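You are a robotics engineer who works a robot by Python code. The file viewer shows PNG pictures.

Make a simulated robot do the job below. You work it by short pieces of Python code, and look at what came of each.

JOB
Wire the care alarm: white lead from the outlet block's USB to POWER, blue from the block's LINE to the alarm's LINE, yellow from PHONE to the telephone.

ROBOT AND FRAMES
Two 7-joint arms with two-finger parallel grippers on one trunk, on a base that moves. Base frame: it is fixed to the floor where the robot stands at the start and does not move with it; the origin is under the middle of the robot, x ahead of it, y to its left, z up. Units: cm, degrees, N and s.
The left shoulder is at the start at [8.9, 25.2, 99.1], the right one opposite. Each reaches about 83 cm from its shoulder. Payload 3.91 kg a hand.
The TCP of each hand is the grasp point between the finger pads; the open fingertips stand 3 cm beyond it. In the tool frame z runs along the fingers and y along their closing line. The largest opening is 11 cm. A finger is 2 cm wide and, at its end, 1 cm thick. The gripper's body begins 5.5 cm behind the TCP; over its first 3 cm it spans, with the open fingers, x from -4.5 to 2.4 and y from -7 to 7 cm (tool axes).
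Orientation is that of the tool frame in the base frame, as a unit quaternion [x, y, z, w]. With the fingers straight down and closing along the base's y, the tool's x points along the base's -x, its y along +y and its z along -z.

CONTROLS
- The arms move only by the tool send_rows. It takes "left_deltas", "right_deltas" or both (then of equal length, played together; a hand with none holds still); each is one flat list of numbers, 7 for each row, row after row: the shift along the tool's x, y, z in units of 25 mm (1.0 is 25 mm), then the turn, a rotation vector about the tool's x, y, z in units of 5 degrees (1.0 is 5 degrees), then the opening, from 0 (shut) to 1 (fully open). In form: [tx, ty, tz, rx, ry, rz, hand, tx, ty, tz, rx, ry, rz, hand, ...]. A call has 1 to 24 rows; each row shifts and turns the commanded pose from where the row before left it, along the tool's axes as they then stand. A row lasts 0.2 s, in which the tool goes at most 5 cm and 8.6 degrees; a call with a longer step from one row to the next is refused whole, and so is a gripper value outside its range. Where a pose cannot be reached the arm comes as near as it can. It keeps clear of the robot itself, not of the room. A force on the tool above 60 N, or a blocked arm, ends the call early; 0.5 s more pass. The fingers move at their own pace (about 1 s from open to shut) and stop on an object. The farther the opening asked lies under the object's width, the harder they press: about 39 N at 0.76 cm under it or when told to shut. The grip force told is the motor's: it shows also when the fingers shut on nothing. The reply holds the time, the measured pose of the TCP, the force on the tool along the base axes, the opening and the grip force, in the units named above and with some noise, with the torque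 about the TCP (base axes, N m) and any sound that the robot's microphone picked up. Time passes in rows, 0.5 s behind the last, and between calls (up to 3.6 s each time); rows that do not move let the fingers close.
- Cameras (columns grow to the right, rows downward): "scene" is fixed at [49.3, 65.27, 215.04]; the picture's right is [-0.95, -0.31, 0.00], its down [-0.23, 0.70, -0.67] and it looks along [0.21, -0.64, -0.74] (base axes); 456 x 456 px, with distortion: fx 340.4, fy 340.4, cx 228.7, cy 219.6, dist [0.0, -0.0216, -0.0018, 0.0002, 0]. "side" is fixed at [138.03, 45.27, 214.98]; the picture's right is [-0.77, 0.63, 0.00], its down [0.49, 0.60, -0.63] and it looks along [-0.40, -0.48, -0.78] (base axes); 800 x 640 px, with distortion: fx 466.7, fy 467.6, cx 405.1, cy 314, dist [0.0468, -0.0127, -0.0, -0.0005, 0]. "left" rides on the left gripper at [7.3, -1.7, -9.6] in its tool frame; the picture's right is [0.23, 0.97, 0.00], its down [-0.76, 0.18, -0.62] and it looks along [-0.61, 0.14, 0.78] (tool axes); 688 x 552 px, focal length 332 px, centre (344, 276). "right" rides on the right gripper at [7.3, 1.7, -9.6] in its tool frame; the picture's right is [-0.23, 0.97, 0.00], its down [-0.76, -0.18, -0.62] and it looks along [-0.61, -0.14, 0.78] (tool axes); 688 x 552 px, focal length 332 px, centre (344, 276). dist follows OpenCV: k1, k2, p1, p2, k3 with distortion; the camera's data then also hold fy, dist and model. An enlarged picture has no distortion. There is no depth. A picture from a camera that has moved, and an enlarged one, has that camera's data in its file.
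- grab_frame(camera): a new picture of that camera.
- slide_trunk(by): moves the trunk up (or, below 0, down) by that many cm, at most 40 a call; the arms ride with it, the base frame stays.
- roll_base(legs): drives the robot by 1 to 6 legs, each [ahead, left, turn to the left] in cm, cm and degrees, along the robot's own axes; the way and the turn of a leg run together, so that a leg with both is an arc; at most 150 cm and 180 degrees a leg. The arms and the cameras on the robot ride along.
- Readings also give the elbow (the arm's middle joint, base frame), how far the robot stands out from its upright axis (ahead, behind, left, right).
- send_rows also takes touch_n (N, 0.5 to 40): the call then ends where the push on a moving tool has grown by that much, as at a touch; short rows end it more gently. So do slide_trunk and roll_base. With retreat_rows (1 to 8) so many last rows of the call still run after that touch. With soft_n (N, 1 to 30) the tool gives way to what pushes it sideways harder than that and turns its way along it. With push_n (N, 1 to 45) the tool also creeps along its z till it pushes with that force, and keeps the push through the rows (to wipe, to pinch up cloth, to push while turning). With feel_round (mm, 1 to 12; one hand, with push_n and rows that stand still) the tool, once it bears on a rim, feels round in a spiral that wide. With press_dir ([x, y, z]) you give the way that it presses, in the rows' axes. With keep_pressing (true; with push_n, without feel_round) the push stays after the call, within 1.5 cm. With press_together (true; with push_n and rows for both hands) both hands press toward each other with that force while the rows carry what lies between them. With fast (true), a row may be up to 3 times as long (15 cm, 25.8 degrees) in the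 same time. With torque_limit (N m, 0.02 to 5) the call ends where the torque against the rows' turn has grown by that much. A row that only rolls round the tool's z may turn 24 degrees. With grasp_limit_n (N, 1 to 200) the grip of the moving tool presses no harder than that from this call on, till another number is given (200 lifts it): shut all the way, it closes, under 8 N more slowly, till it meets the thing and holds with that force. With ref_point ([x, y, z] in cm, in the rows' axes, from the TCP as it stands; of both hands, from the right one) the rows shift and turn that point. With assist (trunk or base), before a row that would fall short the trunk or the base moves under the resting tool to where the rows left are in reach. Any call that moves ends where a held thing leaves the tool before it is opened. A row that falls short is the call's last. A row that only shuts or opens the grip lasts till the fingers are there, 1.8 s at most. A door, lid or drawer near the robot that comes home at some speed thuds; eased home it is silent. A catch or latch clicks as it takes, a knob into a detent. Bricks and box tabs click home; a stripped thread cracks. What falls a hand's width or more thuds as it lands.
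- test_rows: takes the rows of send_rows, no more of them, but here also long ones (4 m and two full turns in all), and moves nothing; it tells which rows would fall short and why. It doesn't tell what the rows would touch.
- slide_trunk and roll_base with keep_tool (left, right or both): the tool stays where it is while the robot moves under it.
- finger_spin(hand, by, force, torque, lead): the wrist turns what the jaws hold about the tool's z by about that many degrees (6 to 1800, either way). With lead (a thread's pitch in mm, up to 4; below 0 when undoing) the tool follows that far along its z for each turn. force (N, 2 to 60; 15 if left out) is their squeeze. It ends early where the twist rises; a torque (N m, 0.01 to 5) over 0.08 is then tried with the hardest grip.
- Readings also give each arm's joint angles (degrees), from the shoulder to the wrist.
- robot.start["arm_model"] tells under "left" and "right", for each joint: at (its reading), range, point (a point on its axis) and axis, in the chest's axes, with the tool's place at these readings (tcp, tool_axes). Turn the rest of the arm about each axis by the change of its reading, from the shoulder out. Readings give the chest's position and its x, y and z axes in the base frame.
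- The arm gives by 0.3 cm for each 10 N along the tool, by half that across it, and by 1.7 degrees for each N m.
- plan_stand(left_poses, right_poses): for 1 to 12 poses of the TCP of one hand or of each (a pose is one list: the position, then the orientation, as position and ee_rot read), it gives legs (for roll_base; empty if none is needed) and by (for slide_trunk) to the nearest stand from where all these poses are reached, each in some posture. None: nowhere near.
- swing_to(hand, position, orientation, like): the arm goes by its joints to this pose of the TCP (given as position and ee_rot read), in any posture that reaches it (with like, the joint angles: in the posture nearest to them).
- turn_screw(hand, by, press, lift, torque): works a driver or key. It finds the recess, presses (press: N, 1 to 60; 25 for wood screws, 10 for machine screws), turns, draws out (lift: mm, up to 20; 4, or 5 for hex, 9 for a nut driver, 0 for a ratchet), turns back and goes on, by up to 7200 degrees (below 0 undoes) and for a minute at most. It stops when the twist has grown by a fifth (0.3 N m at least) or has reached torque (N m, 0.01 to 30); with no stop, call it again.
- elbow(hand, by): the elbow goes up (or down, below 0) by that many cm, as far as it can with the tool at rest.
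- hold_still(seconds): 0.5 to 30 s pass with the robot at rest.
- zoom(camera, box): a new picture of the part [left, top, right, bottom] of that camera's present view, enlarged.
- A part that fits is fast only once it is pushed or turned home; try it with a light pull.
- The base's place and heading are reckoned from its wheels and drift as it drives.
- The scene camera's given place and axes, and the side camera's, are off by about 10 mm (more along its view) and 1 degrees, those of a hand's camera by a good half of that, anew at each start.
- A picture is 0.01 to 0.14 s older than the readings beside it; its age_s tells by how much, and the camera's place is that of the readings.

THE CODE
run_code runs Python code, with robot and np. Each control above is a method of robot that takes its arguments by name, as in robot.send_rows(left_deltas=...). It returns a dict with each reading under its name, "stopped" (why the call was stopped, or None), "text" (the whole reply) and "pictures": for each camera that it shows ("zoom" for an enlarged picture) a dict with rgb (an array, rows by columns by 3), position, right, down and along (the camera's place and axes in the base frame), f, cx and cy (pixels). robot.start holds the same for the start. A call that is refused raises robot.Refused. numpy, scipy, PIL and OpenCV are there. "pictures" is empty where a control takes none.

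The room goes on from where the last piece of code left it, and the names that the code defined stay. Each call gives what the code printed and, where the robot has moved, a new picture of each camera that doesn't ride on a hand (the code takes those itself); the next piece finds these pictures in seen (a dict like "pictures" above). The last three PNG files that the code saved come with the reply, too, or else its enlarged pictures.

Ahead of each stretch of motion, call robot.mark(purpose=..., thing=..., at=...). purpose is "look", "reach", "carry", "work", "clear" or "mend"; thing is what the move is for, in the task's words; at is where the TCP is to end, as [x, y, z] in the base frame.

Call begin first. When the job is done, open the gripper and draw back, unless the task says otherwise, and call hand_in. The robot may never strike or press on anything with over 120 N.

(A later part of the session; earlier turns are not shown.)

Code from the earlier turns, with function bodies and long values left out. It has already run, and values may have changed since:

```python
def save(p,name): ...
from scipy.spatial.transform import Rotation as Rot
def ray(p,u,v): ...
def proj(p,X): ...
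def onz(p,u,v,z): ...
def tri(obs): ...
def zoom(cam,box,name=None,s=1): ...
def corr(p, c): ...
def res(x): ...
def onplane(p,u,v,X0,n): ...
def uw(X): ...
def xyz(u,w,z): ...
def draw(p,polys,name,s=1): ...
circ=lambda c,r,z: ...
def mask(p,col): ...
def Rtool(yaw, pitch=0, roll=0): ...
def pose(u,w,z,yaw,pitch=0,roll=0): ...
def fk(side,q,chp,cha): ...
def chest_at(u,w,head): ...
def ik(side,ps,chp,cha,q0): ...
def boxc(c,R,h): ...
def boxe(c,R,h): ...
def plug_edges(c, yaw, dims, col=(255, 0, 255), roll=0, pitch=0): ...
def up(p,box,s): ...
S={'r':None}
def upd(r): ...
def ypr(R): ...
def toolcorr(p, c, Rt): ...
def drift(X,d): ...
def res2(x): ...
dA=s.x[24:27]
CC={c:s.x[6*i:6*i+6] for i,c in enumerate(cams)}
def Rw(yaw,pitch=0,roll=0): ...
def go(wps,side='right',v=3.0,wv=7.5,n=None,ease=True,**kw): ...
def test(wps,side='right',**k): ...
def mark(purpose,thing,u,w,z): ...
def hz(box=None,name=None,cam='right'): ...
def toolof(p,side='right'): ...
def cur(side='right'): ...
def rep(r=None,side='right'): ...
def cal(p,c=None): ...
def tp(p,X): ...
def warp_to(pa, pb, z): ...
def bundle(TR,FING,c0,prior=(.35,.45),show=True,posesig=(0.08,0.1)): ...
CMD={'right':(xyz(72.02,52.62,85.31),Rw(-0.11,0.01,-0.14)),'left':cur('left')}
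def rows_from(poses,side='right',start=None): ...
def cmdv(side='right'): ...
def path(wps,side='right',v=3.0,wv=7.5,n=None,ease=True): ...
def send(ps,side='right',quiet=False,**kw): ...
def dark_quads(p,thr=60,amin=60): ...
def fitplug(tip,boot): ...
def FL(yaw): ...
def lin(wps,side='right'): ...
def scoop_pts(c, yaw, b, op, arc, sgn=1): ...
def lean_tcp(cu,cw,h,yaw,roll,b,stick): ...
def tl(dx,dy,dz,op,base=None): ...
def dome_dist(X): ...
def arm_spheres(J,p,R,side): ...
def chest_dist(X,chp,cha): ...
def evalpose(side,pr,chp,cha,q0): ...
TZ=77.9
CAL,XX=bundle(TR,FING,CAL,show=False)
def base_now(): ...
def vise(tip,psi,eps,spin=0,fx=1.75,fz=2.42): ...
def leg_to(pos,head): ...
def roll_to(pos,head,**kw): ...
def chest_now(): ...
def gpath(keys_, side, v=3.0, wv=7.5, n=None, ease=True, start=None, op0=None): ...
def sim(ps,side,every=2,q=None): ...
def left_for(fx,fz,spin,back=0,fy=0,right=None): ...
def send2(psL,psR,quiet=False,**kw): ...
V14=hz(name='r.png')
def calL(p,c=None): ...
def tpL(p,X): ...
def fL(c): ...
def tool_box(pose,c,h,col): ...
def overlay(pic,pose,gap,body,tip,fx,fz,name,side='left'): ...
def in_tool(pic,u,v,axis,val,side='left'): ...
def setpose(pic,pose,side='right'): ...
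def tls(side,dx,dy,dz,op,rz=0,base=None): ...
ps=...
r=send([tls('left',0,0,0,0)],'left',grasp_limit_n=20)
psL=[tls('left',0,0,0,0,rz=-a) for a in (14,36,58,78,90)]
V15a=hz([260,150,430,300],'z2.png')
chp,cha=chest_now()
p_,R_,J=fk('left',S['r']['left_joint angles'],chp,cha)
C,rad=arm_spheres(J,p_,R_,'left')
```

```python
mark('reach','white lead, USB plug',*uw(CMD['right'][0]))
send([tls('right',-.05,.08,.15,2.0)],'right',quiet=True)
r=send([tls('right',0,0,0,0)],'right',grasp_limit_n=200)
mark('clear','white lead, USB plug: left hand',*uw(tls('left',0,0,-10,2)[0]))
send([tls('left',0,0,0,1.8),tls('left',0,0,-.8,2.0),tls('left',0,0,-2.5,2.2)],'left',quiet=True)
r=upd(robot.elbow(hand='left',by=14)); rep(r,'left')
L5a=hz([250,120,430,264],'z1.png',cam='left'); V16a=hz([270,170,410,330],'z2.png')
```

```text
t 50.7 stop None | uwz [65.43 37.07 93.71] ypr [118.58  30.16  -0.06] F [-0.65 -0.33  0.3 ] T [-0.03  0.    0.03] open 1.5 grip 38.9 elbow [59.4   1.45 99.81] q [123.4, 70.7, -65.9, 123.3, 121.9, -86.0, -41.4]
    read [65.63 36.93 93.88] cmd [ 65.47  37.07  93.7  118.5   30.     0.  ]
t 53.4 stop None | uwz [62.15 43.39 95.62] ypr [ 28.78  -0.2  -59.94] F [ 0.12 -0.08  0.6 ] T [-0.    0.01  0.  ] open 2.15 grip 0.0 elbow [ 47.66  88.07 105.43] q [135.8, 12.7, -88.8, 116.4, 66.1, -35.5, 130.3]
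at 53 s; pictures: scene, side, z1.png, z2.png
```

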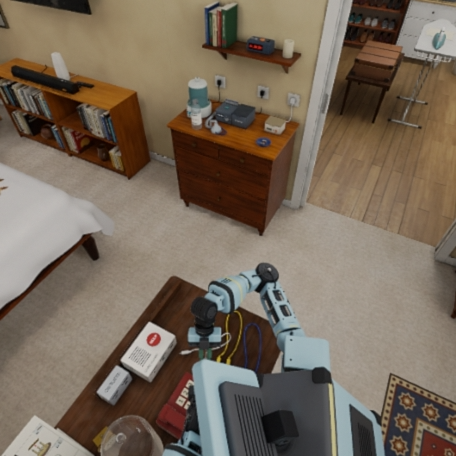

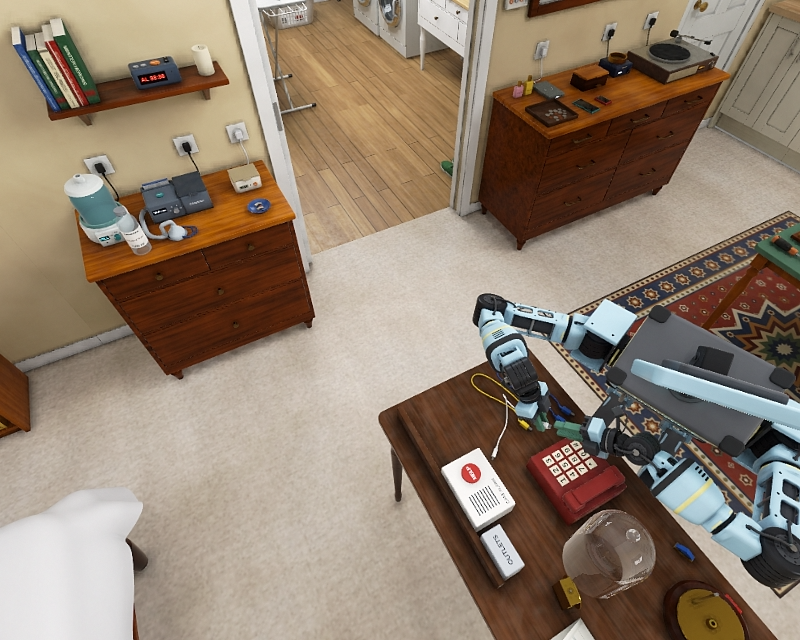

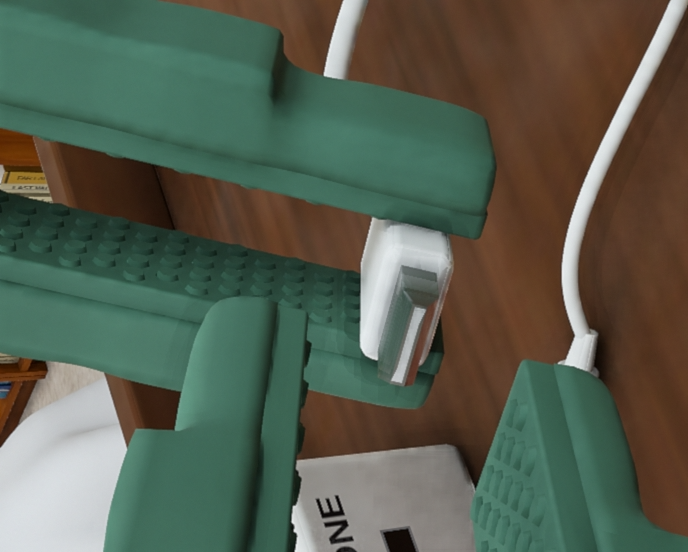

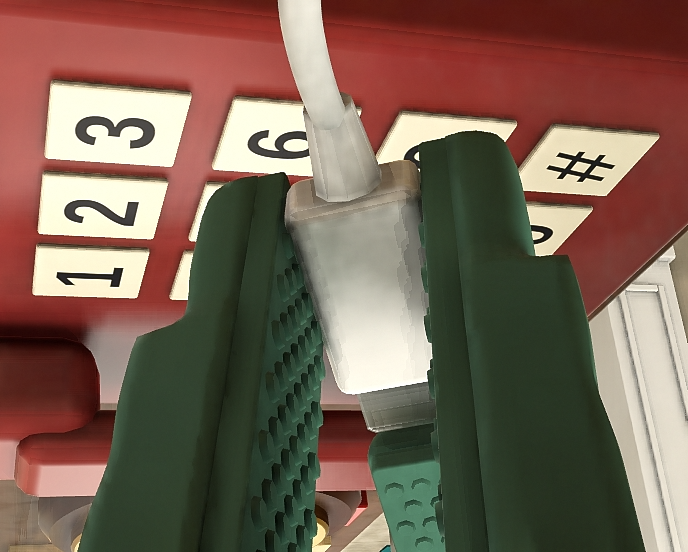

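```python
overlay(V16a,toolof(V16a),1.5,(2.55,1.56,.85),(1.0,1.2,.45),1.62,2.27,'z2.png','right')
overlay(setpose(L5a,CMD['left'],'left'),CMD['right'],1.5,(2.55,1.56,.85),(1.0,1.2,.45),1.62,2.27,'z1.png')
def rel(X,pose): return pose[1].inv().apply(X-pose[0])
o,d=ray(calL(setpose(L5a,CMD['left'],'left')),404.5,346); o=rel(o,CMD['right']); d=CMD['right'][1].inv().apply(d); print('tip by left cam',o+d*(0-o[1])/d[1],o+d*(-2.62-o[0])/d[0])
print('right cam tip corner',in_tool(V16a,376,431,2,2.2,'right'),'body front top L',in_tool(V16a,340,392,2,1.85,'right'),'rear top',in_tool(V16a,352,208,2,1.85,'right'))
# drift after the last base move
print('POWER',uw(onz(cal(V14),24.5,160.5,81.37)),uw(XX['POWER']),'USB',uw(onz(cal(V14),13,253,81.3)),uw(XX['bUSB']))
LW=(xyz(54.5,53,101),CMD['left'][1])
wp=[[69,36.5,92.5,85,20,0,0],[75,42,89,40,6,0,0],[81,52,87,8,0,0,0],[84.5,57.5,85.5,0,0,0,0]]
psR=path(wp,v=2.5); psL=gpath([LW+(2.2,)],'left',n=8); psL=psL+[psL[-1]]*(len(psR)-8)
sim(psL[:8],'left'); sim(psR,'right',3)
print(len(psR),robot.test_rows(left_deltas=rows_from(psL[:24],'left'),right_deltas=rows_from(psR[:24],'right'))['text'])
```

```text
tip by left cam [-2.67  0.    2.33] [-2.62 -0.02  2.34]
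right cam tip corner [-2.66 -0.54  2.2 ] body front top L [-1.63 -0.75  1.85] rear top [0.87 0.03 1.85]
POWER [81.85 47.55 81.37] [82.3  47.2  81.37] USB [88.67 60.74 81.3 ] [89.49 60.73 81.34]
0 [61.2 44.5 96. ] err 0.0 q [136.  15. -89. 119.  67. -36. 130.] elbow [ 47.  89. 106.] wrist [ 53.  59. 105.] dome 6.6 chest 5.1 low 93.4
2 [59.3 46.9 97.4] err 0.0 q [138.  20. -87. 124.  70. -36. 130.] elbow [ 45.  92. 107.] wrist [ 51.  61. 107.] dome 8.6 chest 3.6 low 93.9
4 [57.1 49.6 99. ] err 0.0 q [140.  26. -86. 129.  74. -36. 128.] elbow [ 43.  94. 108.] wrist [ 49.  64. 109.] dome 11.0 chest 2.2 low 93.9
6 [ 55.2  52.1 100.5] err 0.0 q [142.  32. -84. 133.  80. -37. 125.] elbow [ 40.  97. 108.] wrist [ 47.  67. 110.] dome 11.3 chest 1.4 low 93.9
7 [ 54.5  53.  101. ] err 0.0 q [143.  34. -83. 134.  82. -37. 124.] elbow [ 39.  97. 108.] wrist [ 47.  67. 111.] dome 11.6 chest 1.3 low 93.9
0 [65.9 36.9 93.6] err 0.0 q [123.  71. -67. 124. 120. -85. -38.] elbow [ 59.   1. 100.] wrist [ 70.  29. 110.] dome 25.3 chest 15.7 low 93.2
3 [67.3 36.5 93.2] err 0.0 q [125.  71. -68. 126. 112. -85. -22.] elbow [ 59.   1. 101.] wrist [ 69.  29. 110.] dome 25.5 chest 15.8 low 92.8
6 [69.3 36.5 92.4] err 0.0 q [127.  69. -70. 126. 104. -87.  -3.] elbow [ 60.   2. 101.] wrist [ 68.  30. 110.] dome 24.5 chest 16.6 low 92.0
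9 [71.8 38.2 90.9] err 0.0 q [129.  61. -75. 122.  96. -92.  19.] elbow [ 63.   6. 101.] wrist [ 70.  35. 109.] dome 21.8 chest 16.4 low 90.6
12 [74.6 41.5 89.2] err 0.0 q [129.  51. -79. 112.  93. -96.  39.] elbow [ 66.  11. 102.] wrist [ 73.  40. 108.] dome 16.7 chest 17.3 low 89.0
15 [77.9 46.5 88. ] err 0.0 q [129.  40. -82.  97.  92. -99.  56.] elbow [ 68.  17. 102.] wrist [ 77.  46. 107.] dome 11.1 chest 19.5 low 87.8
18 [81.1 52.2 87. ] err 0.0 q [129.  28. -84.  80.  91. -98.  65.] elbow [ 69.  24. 102.] wrist [ 81.  52. 106.] dome 7.1 chest 20.7 low 86.8
21 [83.8 56.4 85.8] err 0.0 q [128.  18. -85.  65.  90. -97.  66.] elbow [ 69.  29. 101.] wrist [ 84.  56. 105.] dome 3.9 chest 18.2 low 85.6
22 [84.5 57.5 85.5] err 0.0 q [128.  15. -85.  60.  89. -96.  65.] elbow [ 69.  31. 101.] wrist [ 85.  58. 105.] dome 3.0 chest 17.5 low 85.3
23 every row is in reach
at 53 s; pictures: scene, side, z2.png, z1.png
```

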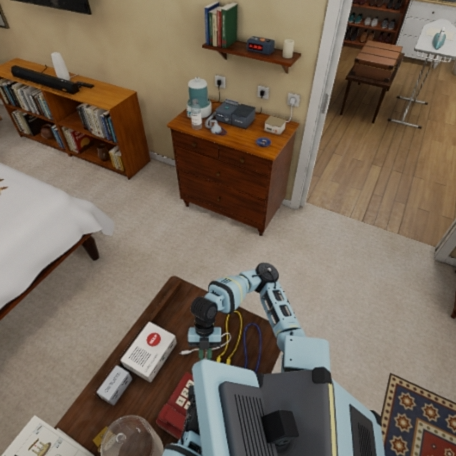

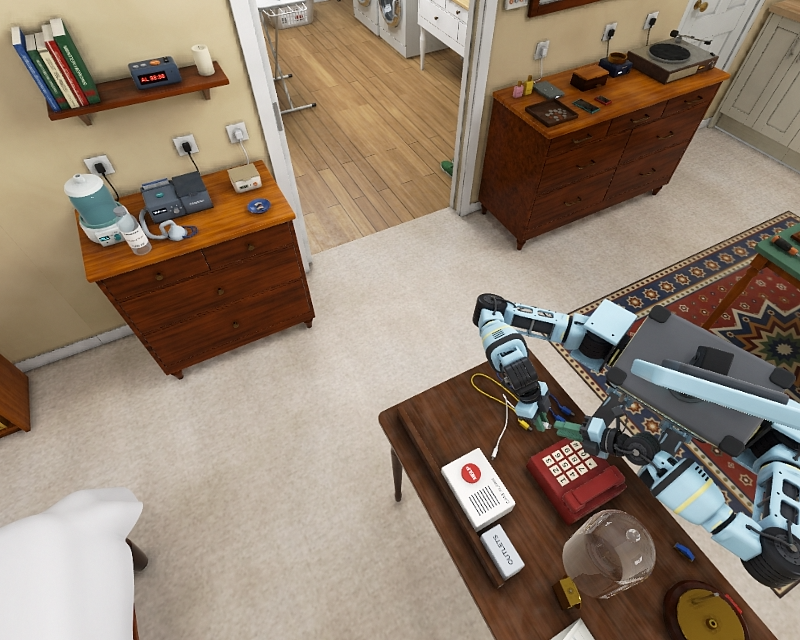

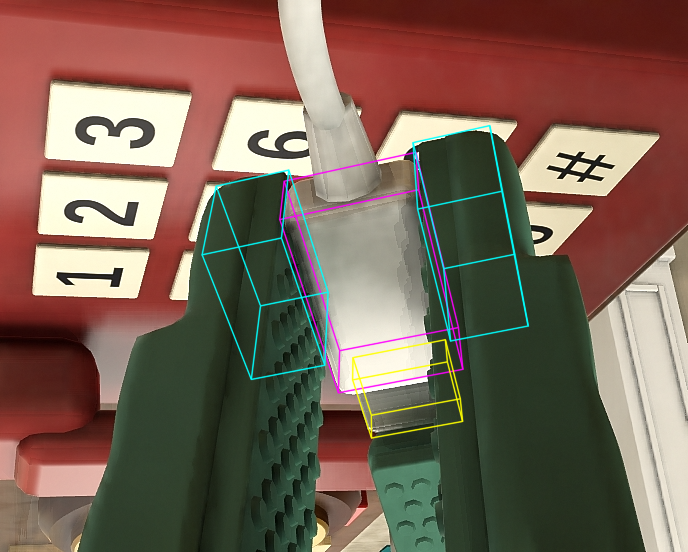

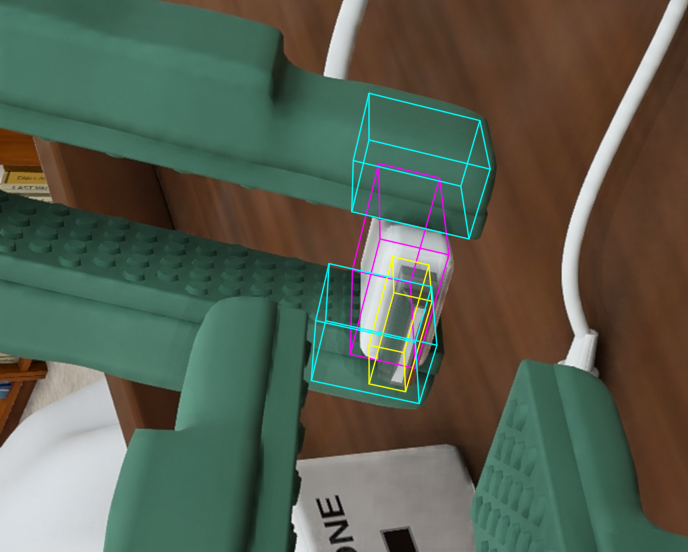

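```python
LW=(xyz(56,52,100.5),CMD['left'][1])
wp=[[69,36.5,92.5,85,20,0,0],[74.5,42,89.5,40,6,0,0],[79.3,52,88.3,8,0,0,0],[83.7,57,86,0,0,0,0]]
psR=path(wp,v=2.6); psL=gpath([LW+(2.2,)],'left',n=7); psL=psL+[psL[-1]]*(len(psR)-7)
mark('carry','white lead, USB plug to the block USB',86.5,60.9,83.65)
r=send2(psL,psR)
V17=hz(name='r.png'); q=proj(cal(V17),xyz(89,60.9,81.3)); V17a=hz([q[0]-100,q[1]-90,q[0]+100,q[1]+70],'z1.png'); Se=zoom('side',[440,400,640,560],'z2.png')
```

```text
t 58.3 stop None | uwz [ 56.08  51.7  100.54] ypr [ 28.67  -0.1  -59.89] F [0.47 0.19 0.4 ] T [ 0.02 -0.01 -0.02] open 2.15 grip 0.2 elbow [ 40.55  96.04 107.93] q [142.7, 30.6, -83.4, 131.1, 81.3, -37.1, 124.6]
    read [ 55.92  51.67 100.69] cmd [ 56.   52.  100.5  28.5  -0.  -60. ]
t 58.3 stop None | uwz [83.59 56.84 85.83] ypr [-0.02 -0.11  0.01] F [-0.91 -0.58 -0.3 ] T [-0.02 -0.01 -0.02] open 1.49 grip 38.9 elbow [ 68.83  29.85 100.99] q [129.2, 17.6, -84.6, 64.8, 90.0, -97.0, 67.7]
    read [83.57 56.91 85.87] cmd [83.7 57.  86.  -0.  -0.   0. ]
at 58 s; pictures: scene, side, r.png, z1.png, z2.png
```

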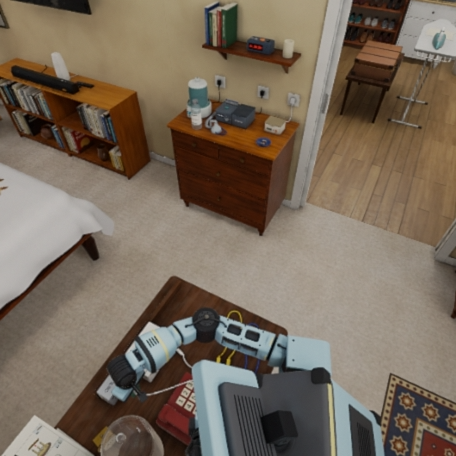

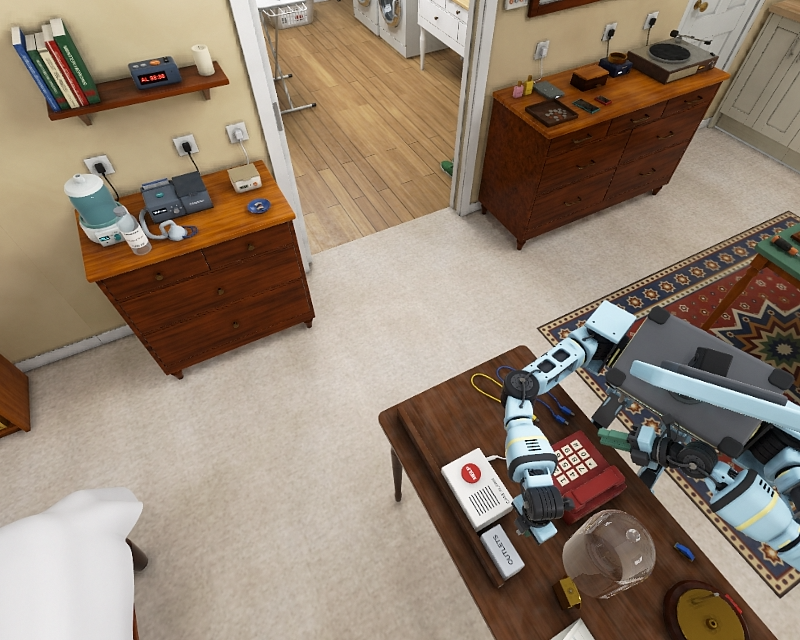

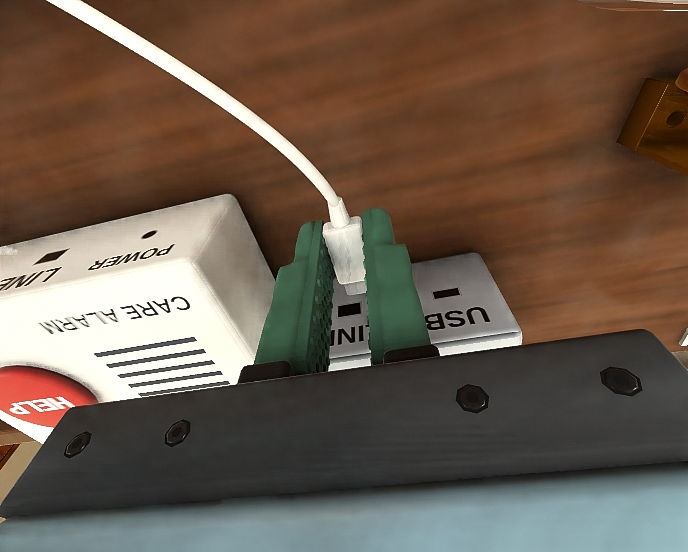

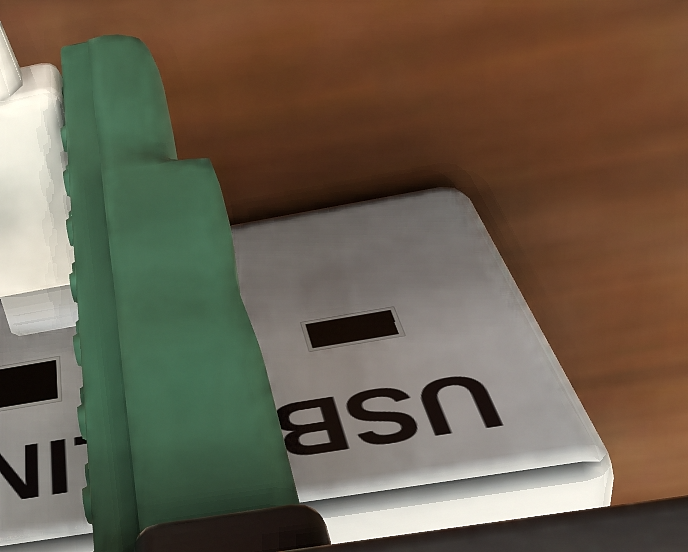

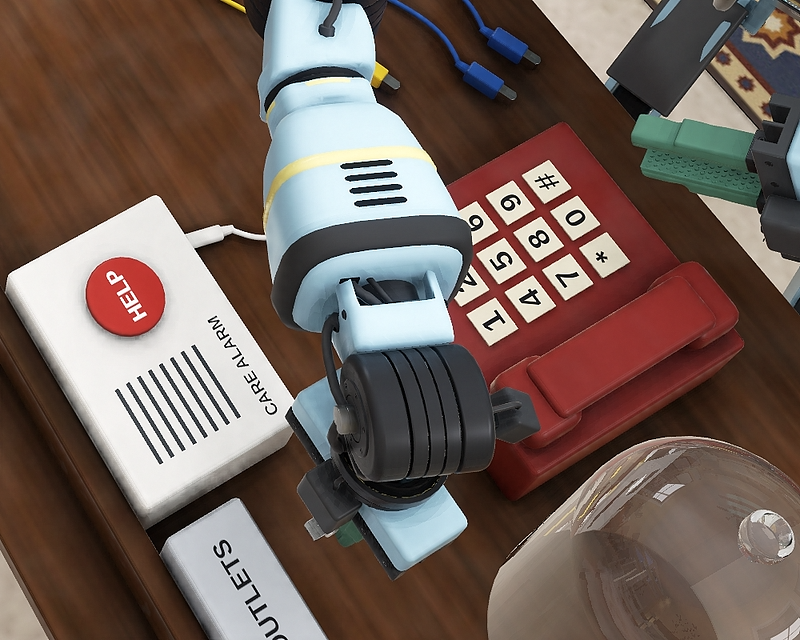

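```python
def blend(side='right',k=0.5):
    m=(cur(side)[0]+np.array(S['r'][side+'_position']))/2
    CMD[side]=(CMD[side][0]+k*(m-CMD[side][0]),CMD[side][1]); return CMD[side]
blend(k=.7); print(cmdv())
pa=cal(setpose(V17a,CMD['right'])); pf=cal(setpose(V17,CMD['right']))
e=[uw(onz(pa,u,v,TZ)) for u,v in[(232,226),(440,187)]]; print(e,np.degrees(np.arctan2(*(e[1]-e[0])[:2])))
e=[uw(onz(pf,u,v,TZ)) for u,v in[(0,246),(222,194)]]; print('alarm',e,np.degrees(np.arctan2(*(e[1]-e[0])[:2])))
print([o for o in dark_quads(V17a,70,400)][:5])
for z in (81.0,81.2,81.4): print(z,uw(onz(pa,353,328.5,z)),np.linalg.norm(onz(pa,310,336,z)-onz(pa,396,321,z)),'POWER',uw(onz(pf,149.5,235,z)),'LINE',uw(onz(pf,52.5,256.5,z)))
for n in ['V17']: print([o for o in dark_quads(globals()[n],70,40)][:10])
```

```text
[83.62 56.91 85.89 -0.   -0.    0.  ]
[array([89.65, 59.66, 77.9 ]), array([89.67, 63.38, 77.9 ])] 0.303057297661843
alarm [array([82.31, 35.31, 77.9 ]), array([82.46, 50.16, 77.9 ])] 0.5809876828374604
[([351.4, 328.6], 2162, [[398, 333], [390, 310], [306, 324], [312, 347]]), ([28.0, 383.4], 2188, [[55, 360], [0, 369], [0, 407], [57, 397]]), ([58.3, 466.6], 773, [[64, 439], [51, 441], [52, 493], [66, 491]])]
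81.0 [89.78 61.12 81.  ] 1.3664663917391007 POWER [82.49 47.26 81.  ] LINE [82.43 41.63 81.  ]
81.2 [89.59 61.09 81.2 ] 1.346843614481876 POWER [82.4  47.42 81.2 ] LINE [82.34 41.87 81.2 ]
81.4 [89.4  61.05 81.4 ] 1.3272208372246448 POWER [82.32 47.58 81.4 ] LINE [82.26 42.12 81.4 ]
[([4.6, 2.0], 53, [[0, 6], [14, 0], [0, 0]]), ([66.0, 12.4], 61, [[45, 0], [90, 26]]), ([99.1, 10.1], 46, [[82, 0], [120, 23]]), ([149.0, 234.1], 48, [[155, 231], [143, 237]]), ([51.0, 256.3], 146, [[66, 250], [47, 254], [36, 263], [54, 259]]), ([445.8, 293.0], 184, [[459, 294], [457, 288], [433, 292], [435, 298]]), ([348.9, 309.4], 254, [[359, 302], [338, 306], [338, 316], [360, 313]]), ([360.6, 333.3], 65, [[362, 325], [359, 341], [363, 340]])]
at 58 s; pictures: none, as the robot has not moved
```

```python
wp=[[85.4,59.6,84.4,-.3,0,0,0],[86.4,61.05,83.68,-.4,0,0,0]]
sim(path(wp,v=1.0),'right',3)
go(wp,v=1.0)
V18=hz(name='r.png'); V18a=hz([310,250,400,330],'z1.png'); Se=zoom('side',[480,490,600,586],'z2.png')
```

```text
0 [83.9 57.4 85.6] err 0.0 q [129.  16. -85.  63.  90. -97.  67.] elbow [ 69.  31. 101.] wrist [ 84.  57. 105.] dome 2.8 chest 17.6 low 85.4
3 [85.2 59.3 84.5] err 0.0 q [129.  11. -85.  53.  89. -95.  63.] elbow [ 69.  34. 101.] wrist [ 85.  59. 104.] dome 1.6 chest 16.3 low 84.3
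6 [86.4 61.  83.7] err 0.0 q [128.   5. -86.  43.  88. -94.  58.] elbow [ 68.  37. 100.] wrist [ 86.  61. 103.] dome 0.9 chest 15.1 low 83.5
t 60.1 stop None | uwz [86.4  61.04 83.75] ypr [ 0.07 -0.11 -0.07] F [ 0.11  1.04 -0.1 ] T [ 0.03 -0.03  0.05] open 1.49 grip 39.1 elbow [ 67.2   36.76 100.93] q [128.6, 5.3, -86.9, 42.5, 89.3, -94.1, 57.6]
    read [86.55 61.08 83.8 ] cmd [86.4  61.05 83.68 -0.4  -0.    0.  ]
at 60 s; pictures: scene, side, r.png, z1.png, z2.png
```

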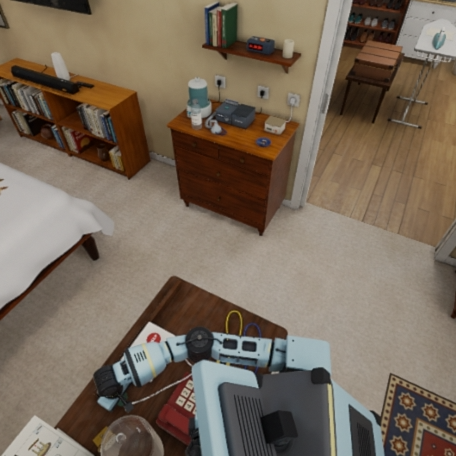

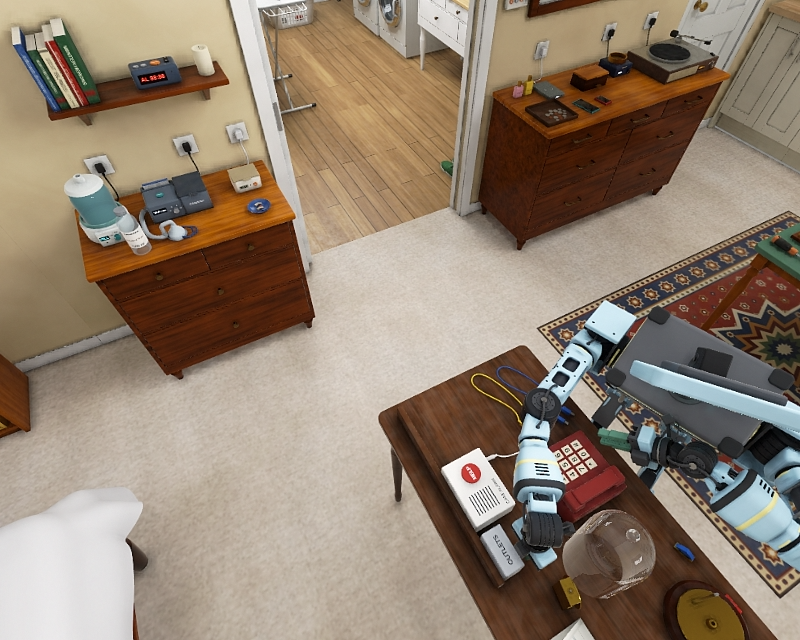

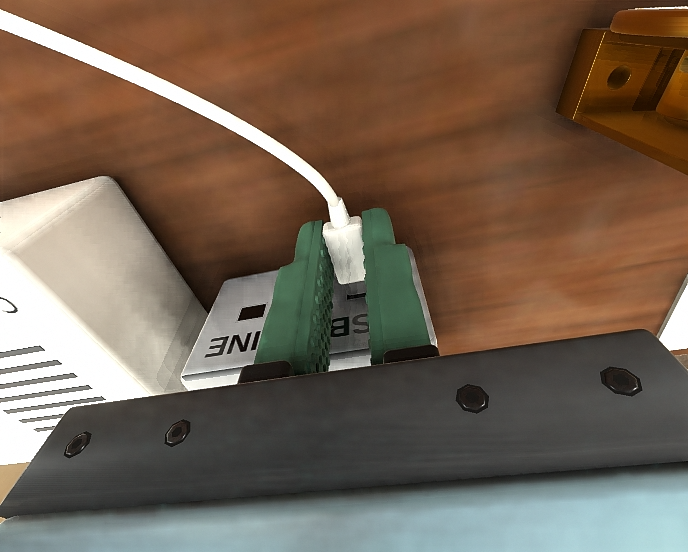

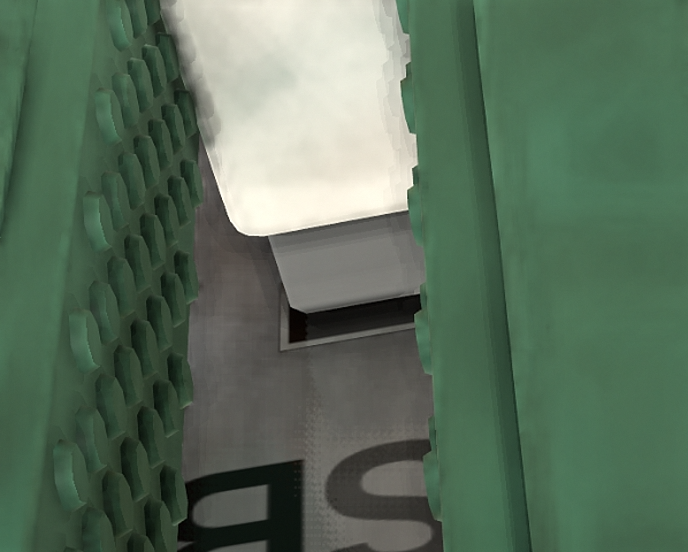

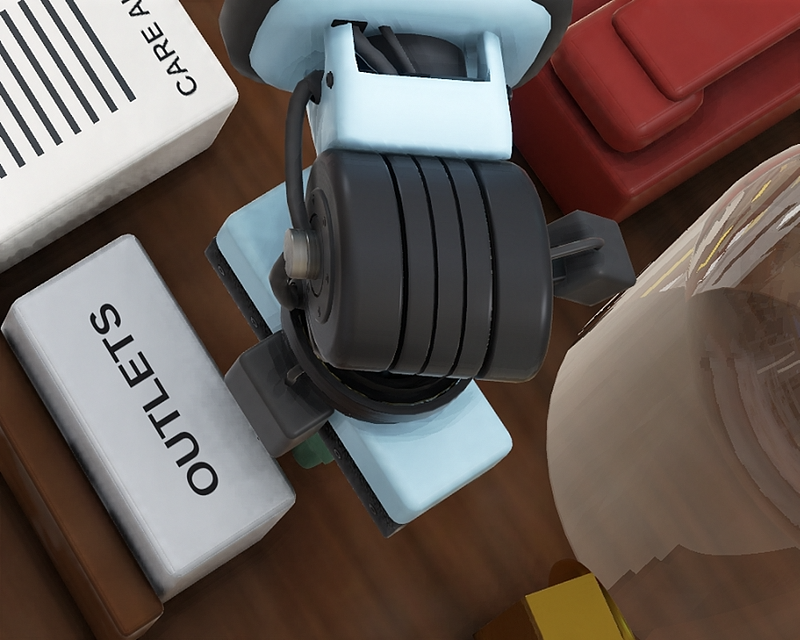

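```python
for x in (-2.85,-2.95,-3.05): print(in_tool(V18a,289,341,0,x,'right'))
print('tip corner',in_tool(V18a,291,303,2,2.105,'right'),in_tool(V18a,270,236,2,2.105,'right'))
blend(k=.5); print(cmdv())
V18b=hz([200,270,300,370],'z1.png'); print([o for o in dark_quads(V18b,70,400)][:3])
pb=cal(setpose(V18b,CMD['right']))
o=dark_quads(V18b,70,400)[0][0]; print('LINE',uw(tri([(pb,*o),(pf,348.9,309.4)])[0]),[uw(onz(pb,*o,z)) for z in (81.2,81.35,81.5)])
```

```text
[-2.85 -0.69  2.14]
[-2.95 -0.72  2.25]
[-3.05 -0.74  2.37]
tip corner [-2.5  -0.59  2.11] [-1.92 -0.59  2.11]
[86.44 61.06 83.73 -0.4  -0.    0.  ]
[([355.7, 233.9], 9391, [[434, 186], [300, 210], [274, 281], [413, 258]]), ([375.1, 390.7], 2537, [[402, 337], [378, 341], [348, 443], [374, 438]])]
LINE [89.24 55.66 81.4 ] [array([89.33, 55.57, 81.2 ]), array([89.2 , 55.66, 81.35]), array([89.07, 55.76, 81.5 ])]
at 60 s; pictures: z1.png
```

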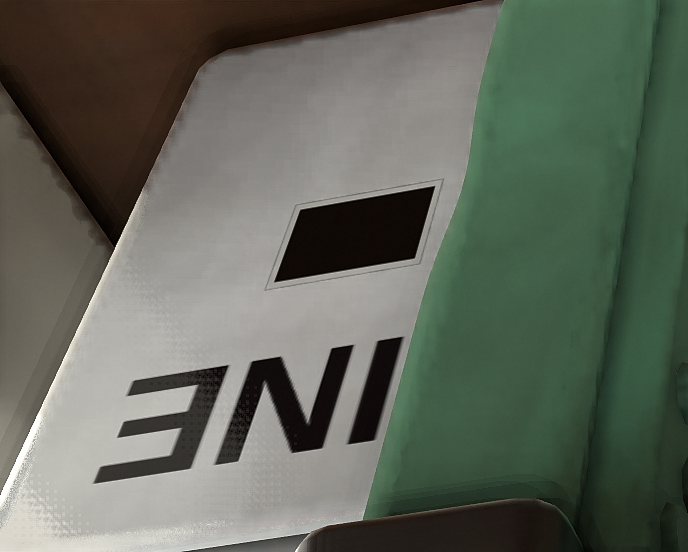

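```python
mark('work','white lead, USB plug into the block USB',87.7,61.05,83.65)
ps=[tls('right',-.15*k,-.02,.07,0) for k in range(1,11)]
r=send(ps,touch_n=14)
V19a=hz([310,250,400,330],'z1.png')
```

```text
t 62.4 stop None | uwz [87.47 61.07 83.78] ypr [-0.23 -0.73 -0.01] F [-13.77  -3.6    1.9 ] T [-0.06  0.24  0.02] open 1.49 grip 38.6 elbow [ 66.8   38.32 100.59] q [128.6, 2.0, -86.6, 34.1, 89.0, -94.3, 52.8]
   >> ['heard: snap']
    read [87.54 61.06 83.73] cmd [87.94 61.03 83.66 -0.4  -0.    0.  ]
at 62 s; pictures: scene, side, z1.png
```

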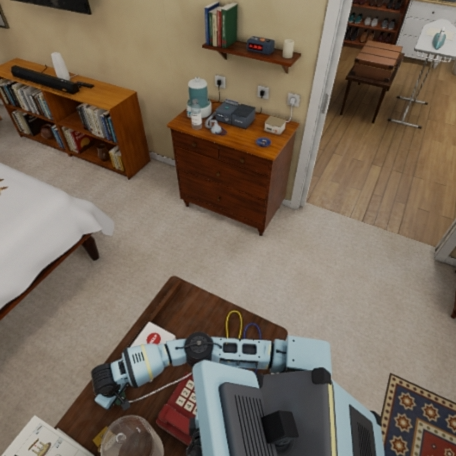

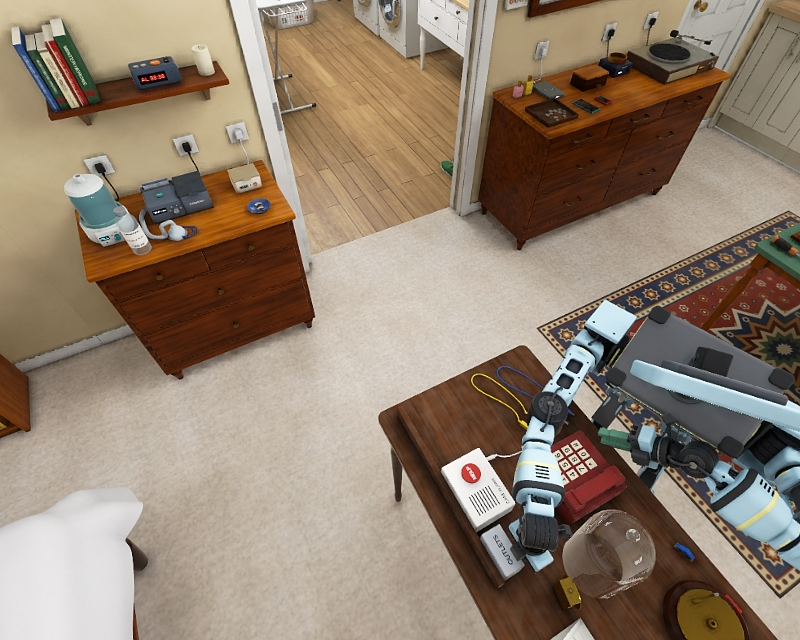

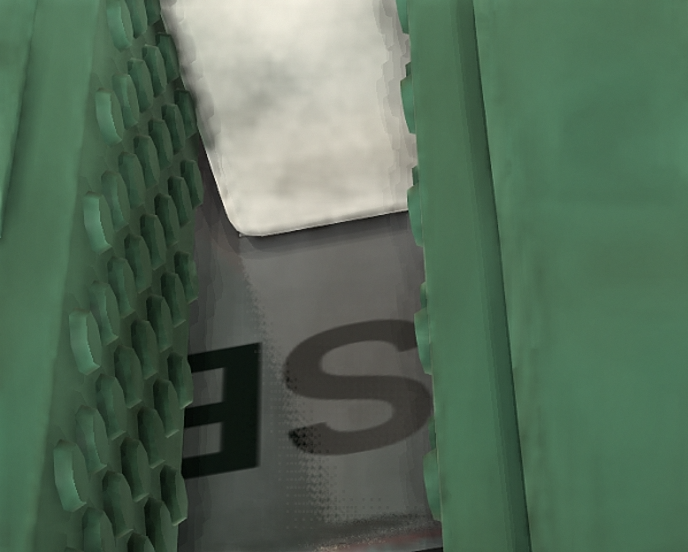

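```python
ps=[tls('right',dx,0.03,0,0) for dx in (.25,.45,.6,.68)]
r=send(ps+[ps[-1]]*2)
V20a=hz([310,250,400,330],'z1.png')
```

```text
t 63.6 stop None | uwz [87.47 61.1  83.74] ypr [-0.28  0.19  0.29] F [ 2.79  0.32 -0.6 ] T [-0.   -0.05  0.02] open 1.49 grip 38.2 elbow [ 67.48  38.   100.51] q [128.5, 3.6, -86.5, 37.9, 88.5, -93.7, 55.0]
    read [87.51 61.05 83.7 ] cmd [87.26 61.06 83.66 -0.4  -0.    0.  ]
at 64 s; pictures: scene, side, z1.png
```

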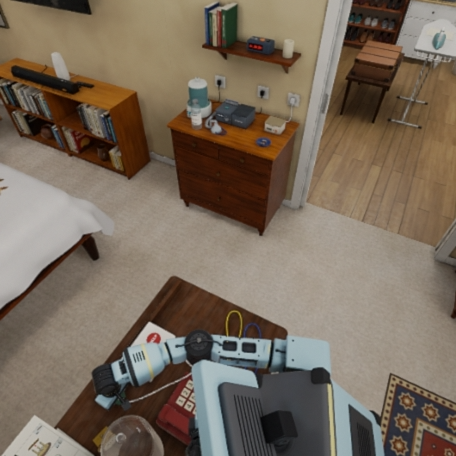

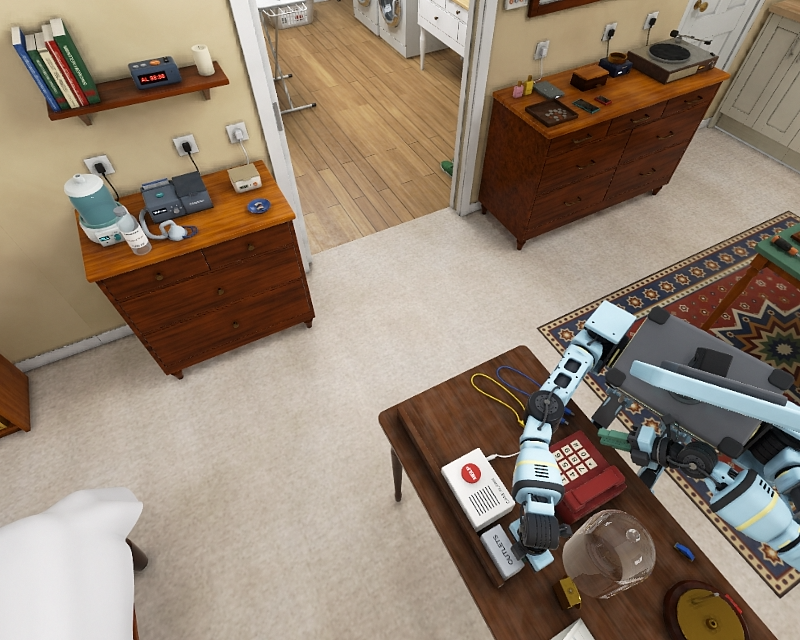

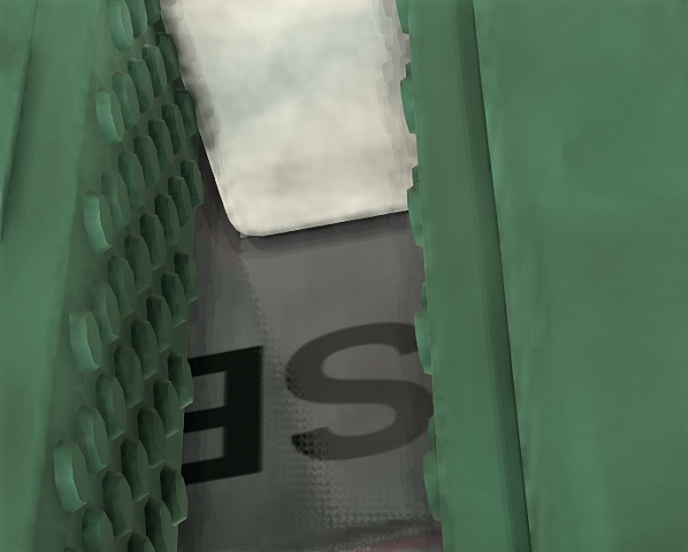

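```python
Sf=zoom('side',[470,432,530,480],'z1.png'); L6=hz(name='l.png',cam='left'); V20=hz(name='r.png')
```

```text
at 64 s; pictures: z1.png, l.png, r.png
```

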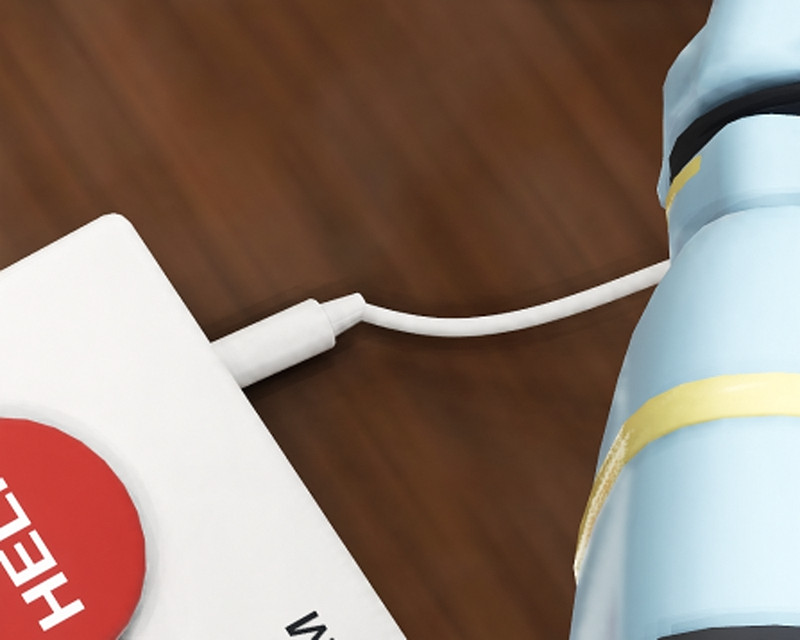

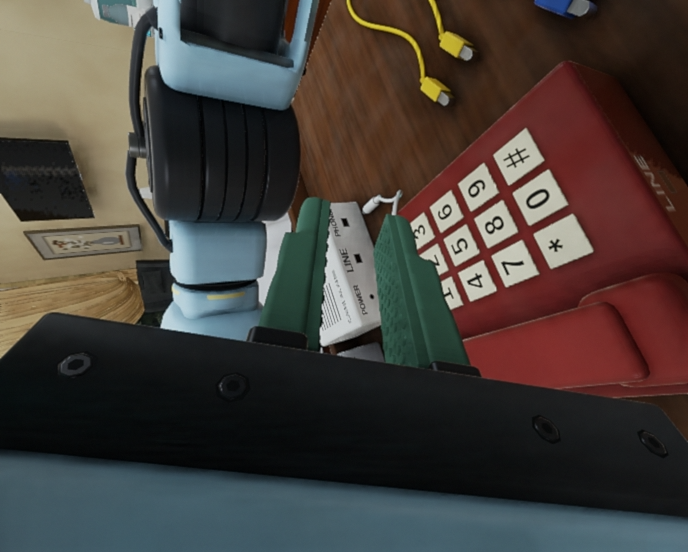

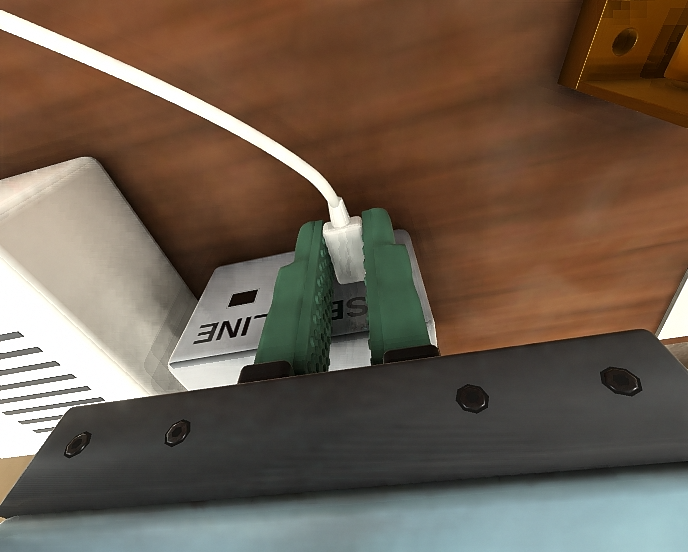

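```python
Sfc=corr(Sf,CC['side'])
# side camera -> present frame, tied at the alarm's front right top corner
def side_uw(p,u,v,z): return uw(drift(onz(corr(p,CC['side']),u,v,z+0.75),dA))-[0,0,.75]
print('corner',side_uw(Sf,117,212,84.6)); b_=side_uw(Sf,362,306,78.4); f_=side_uw(Sf,226,364,78.4); print(b_,f_,np.degrees(np.arctan2(*(f_-b_)[[1,0]])))
L6a=hz([330,170,430,250],'z1.png',cam='left')
mark('clear','white lead, USB plug',86.8,58,89.5)
send([tls('right',-.15,0,0,2.6)],quiet=True)
mark('reach','white lead, barrel plug',79.3,35.5,81.1)
wp=[[87.3,60.9,86.2,0,0,0,2.6],[85.5,56,89.6,0,0,0,2.6],[81,43,89.8,-4,0,0,2.6],[79,35.8,86,-8,0,0,2.6]]
go(wp,v=2.8)
V21=hz(name='r.png'); V21a=hz([260,130,430,290],'z2.png')
```

```text
corner [82.15 33.57 84.6 ]
[76.28 36.24 78.4 ] [79.78 35.92 78.4 ] -5.211499622287813
t 67.7 stop None | uwz [79.09 35.79 85.99] ypr [-8.05  0.03  0.46] F [-0.92  0.03  0.2 ] T [-0.01  0.01 -0.03] open 2.57 grip 0.1 elbow [ 65.05   8.91 100.24] q [129.0, 55.6, -83.6, 103.3, 93.6, -97.7, 76.4]
    read [78.98 35.75 86.12] cmd [79.  35.8 86.  -8.  -0.   0. ]
at 68 s; pictures: scene, side, z1.png, r.png, z2.png
```

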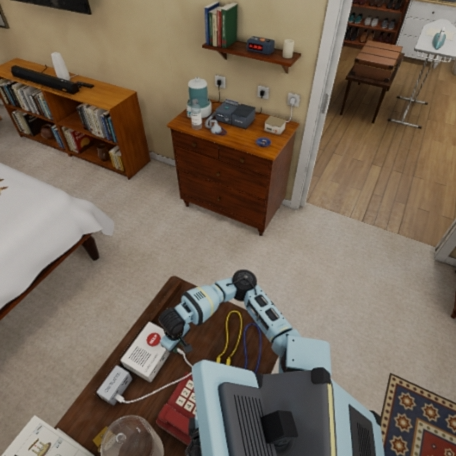

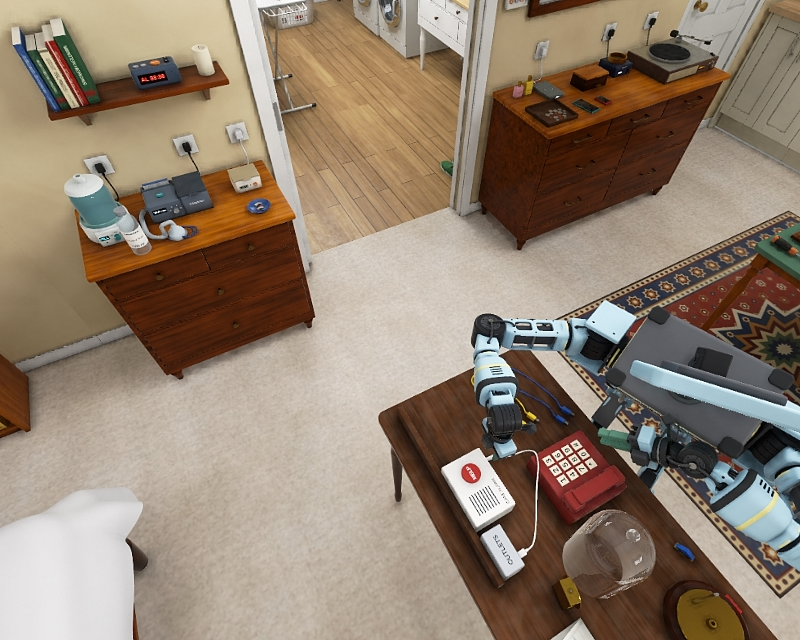

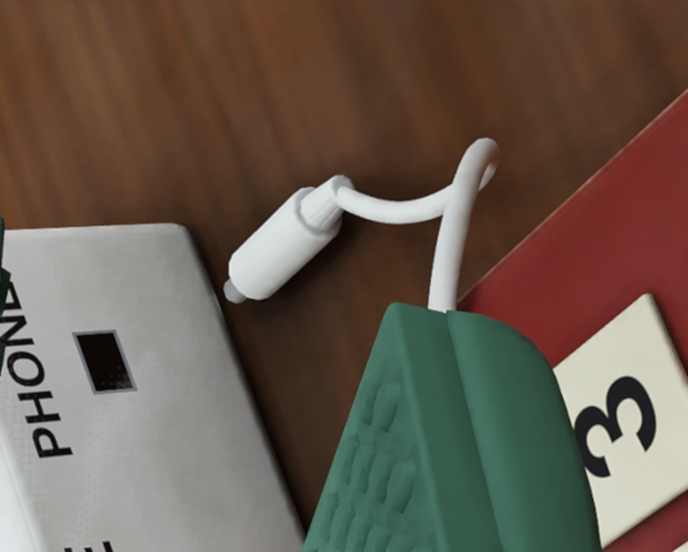

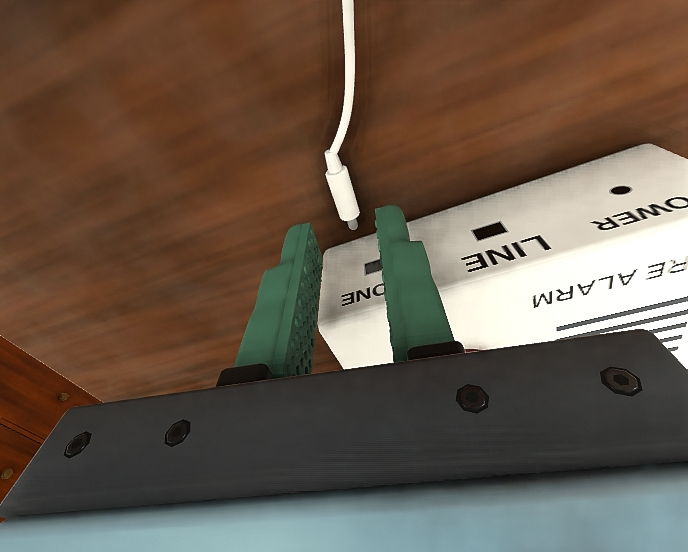

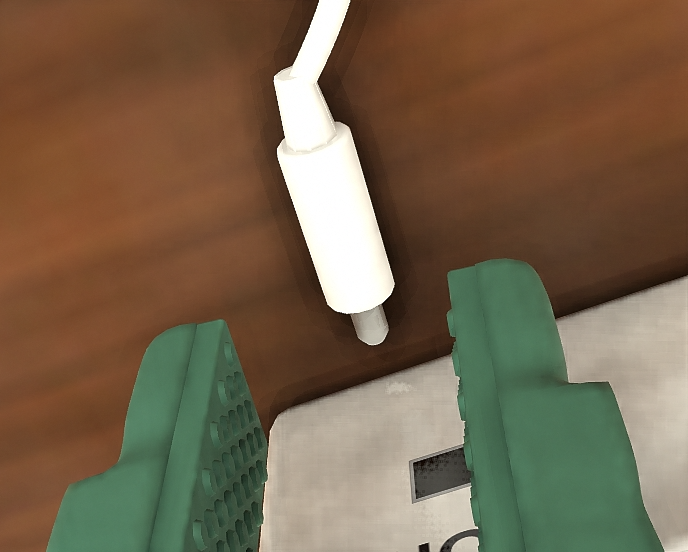

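```python
blend(k=.5); print(cmdv())
pa=cal(setpose(V21a,CMD['right'])); pf=cal(setpose(V21,CMD['right']))
pts_=[uw(onz(pa,u,v,TZ+.52)) for u,v in[(293,76),(313,138),(361,293),(373,338)]]; print(pts_); d=pts_[3]-pts_[0]; yawB=np.degrees(np.arctan2(d[1],d[0])); print(yawB,np.linalg.norm(onz(pa,277,152,TZ+.52)-onz(pa,348,130,TZ+.52)))
V21b=hz([560,130,688,232],'z1.png'); V21c=hz([440,190,540,270])
pb=cal(setpose(V21b,CMD['right'])); pc=cal(setpose(V21c,CMD['right']))
print(dark_quads(V21b,70,400)[:3],dark_quads(V21c,70,400)[:3])
V17p=cal(setpose(V17,(xyz(83.62,56.91,85.89),Rw(0))))
oP=dark_quads(V21b,70,400)[0][0]
print('POWER',[uw(onz(pb,*oP,z)) for z in (81.25,81.4)],uw(tri([(pb,*oP),(V17p,149.3,234.4)])[0]))
oL=[o for o in dark_quads(V21c,70,4000)][0][0]; print('LINE',[uw(onz(pc,*oL,z)) for z in (81.25,81.4)],uw(tri([(pc,*oL),(V17p,51.3,256.4)])[0]))
```

```text
[79.02 35.79 86.03 -8.   -0.    0.  ]
[array([76.96, 35.72, 78.42]), array([77.89, 35.64, 78.42]), array([80.54, 35.37, 78.42]), array([81.38, 35.25, 78.42])]
-6.122776255468639 1.1082247631645843
[([326.1, 325.7], 3483, [[378, 319], [374, 312], [364, 308], [318, 305], [286, 315], [275, 325], [274, 332], [278, 339], [300, 346], [335, 346], [367, 336], [377, 327]])] [([542.8, 411.6], 4024, [[492, 369], [559, 463], [594, 453], [525, 360]])]
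POWER [array([82.41, 47.34, 81.25]), array([82.3 , 47.24, 81.4 ])] [82.42 47.38 81.17]
LINE [array([84.04, 42.99, 81.25]), array([83.91, 42.94, 81.4 ])] [82.43 42.66 82.31]
at 68 s; pictures: z1.png
```

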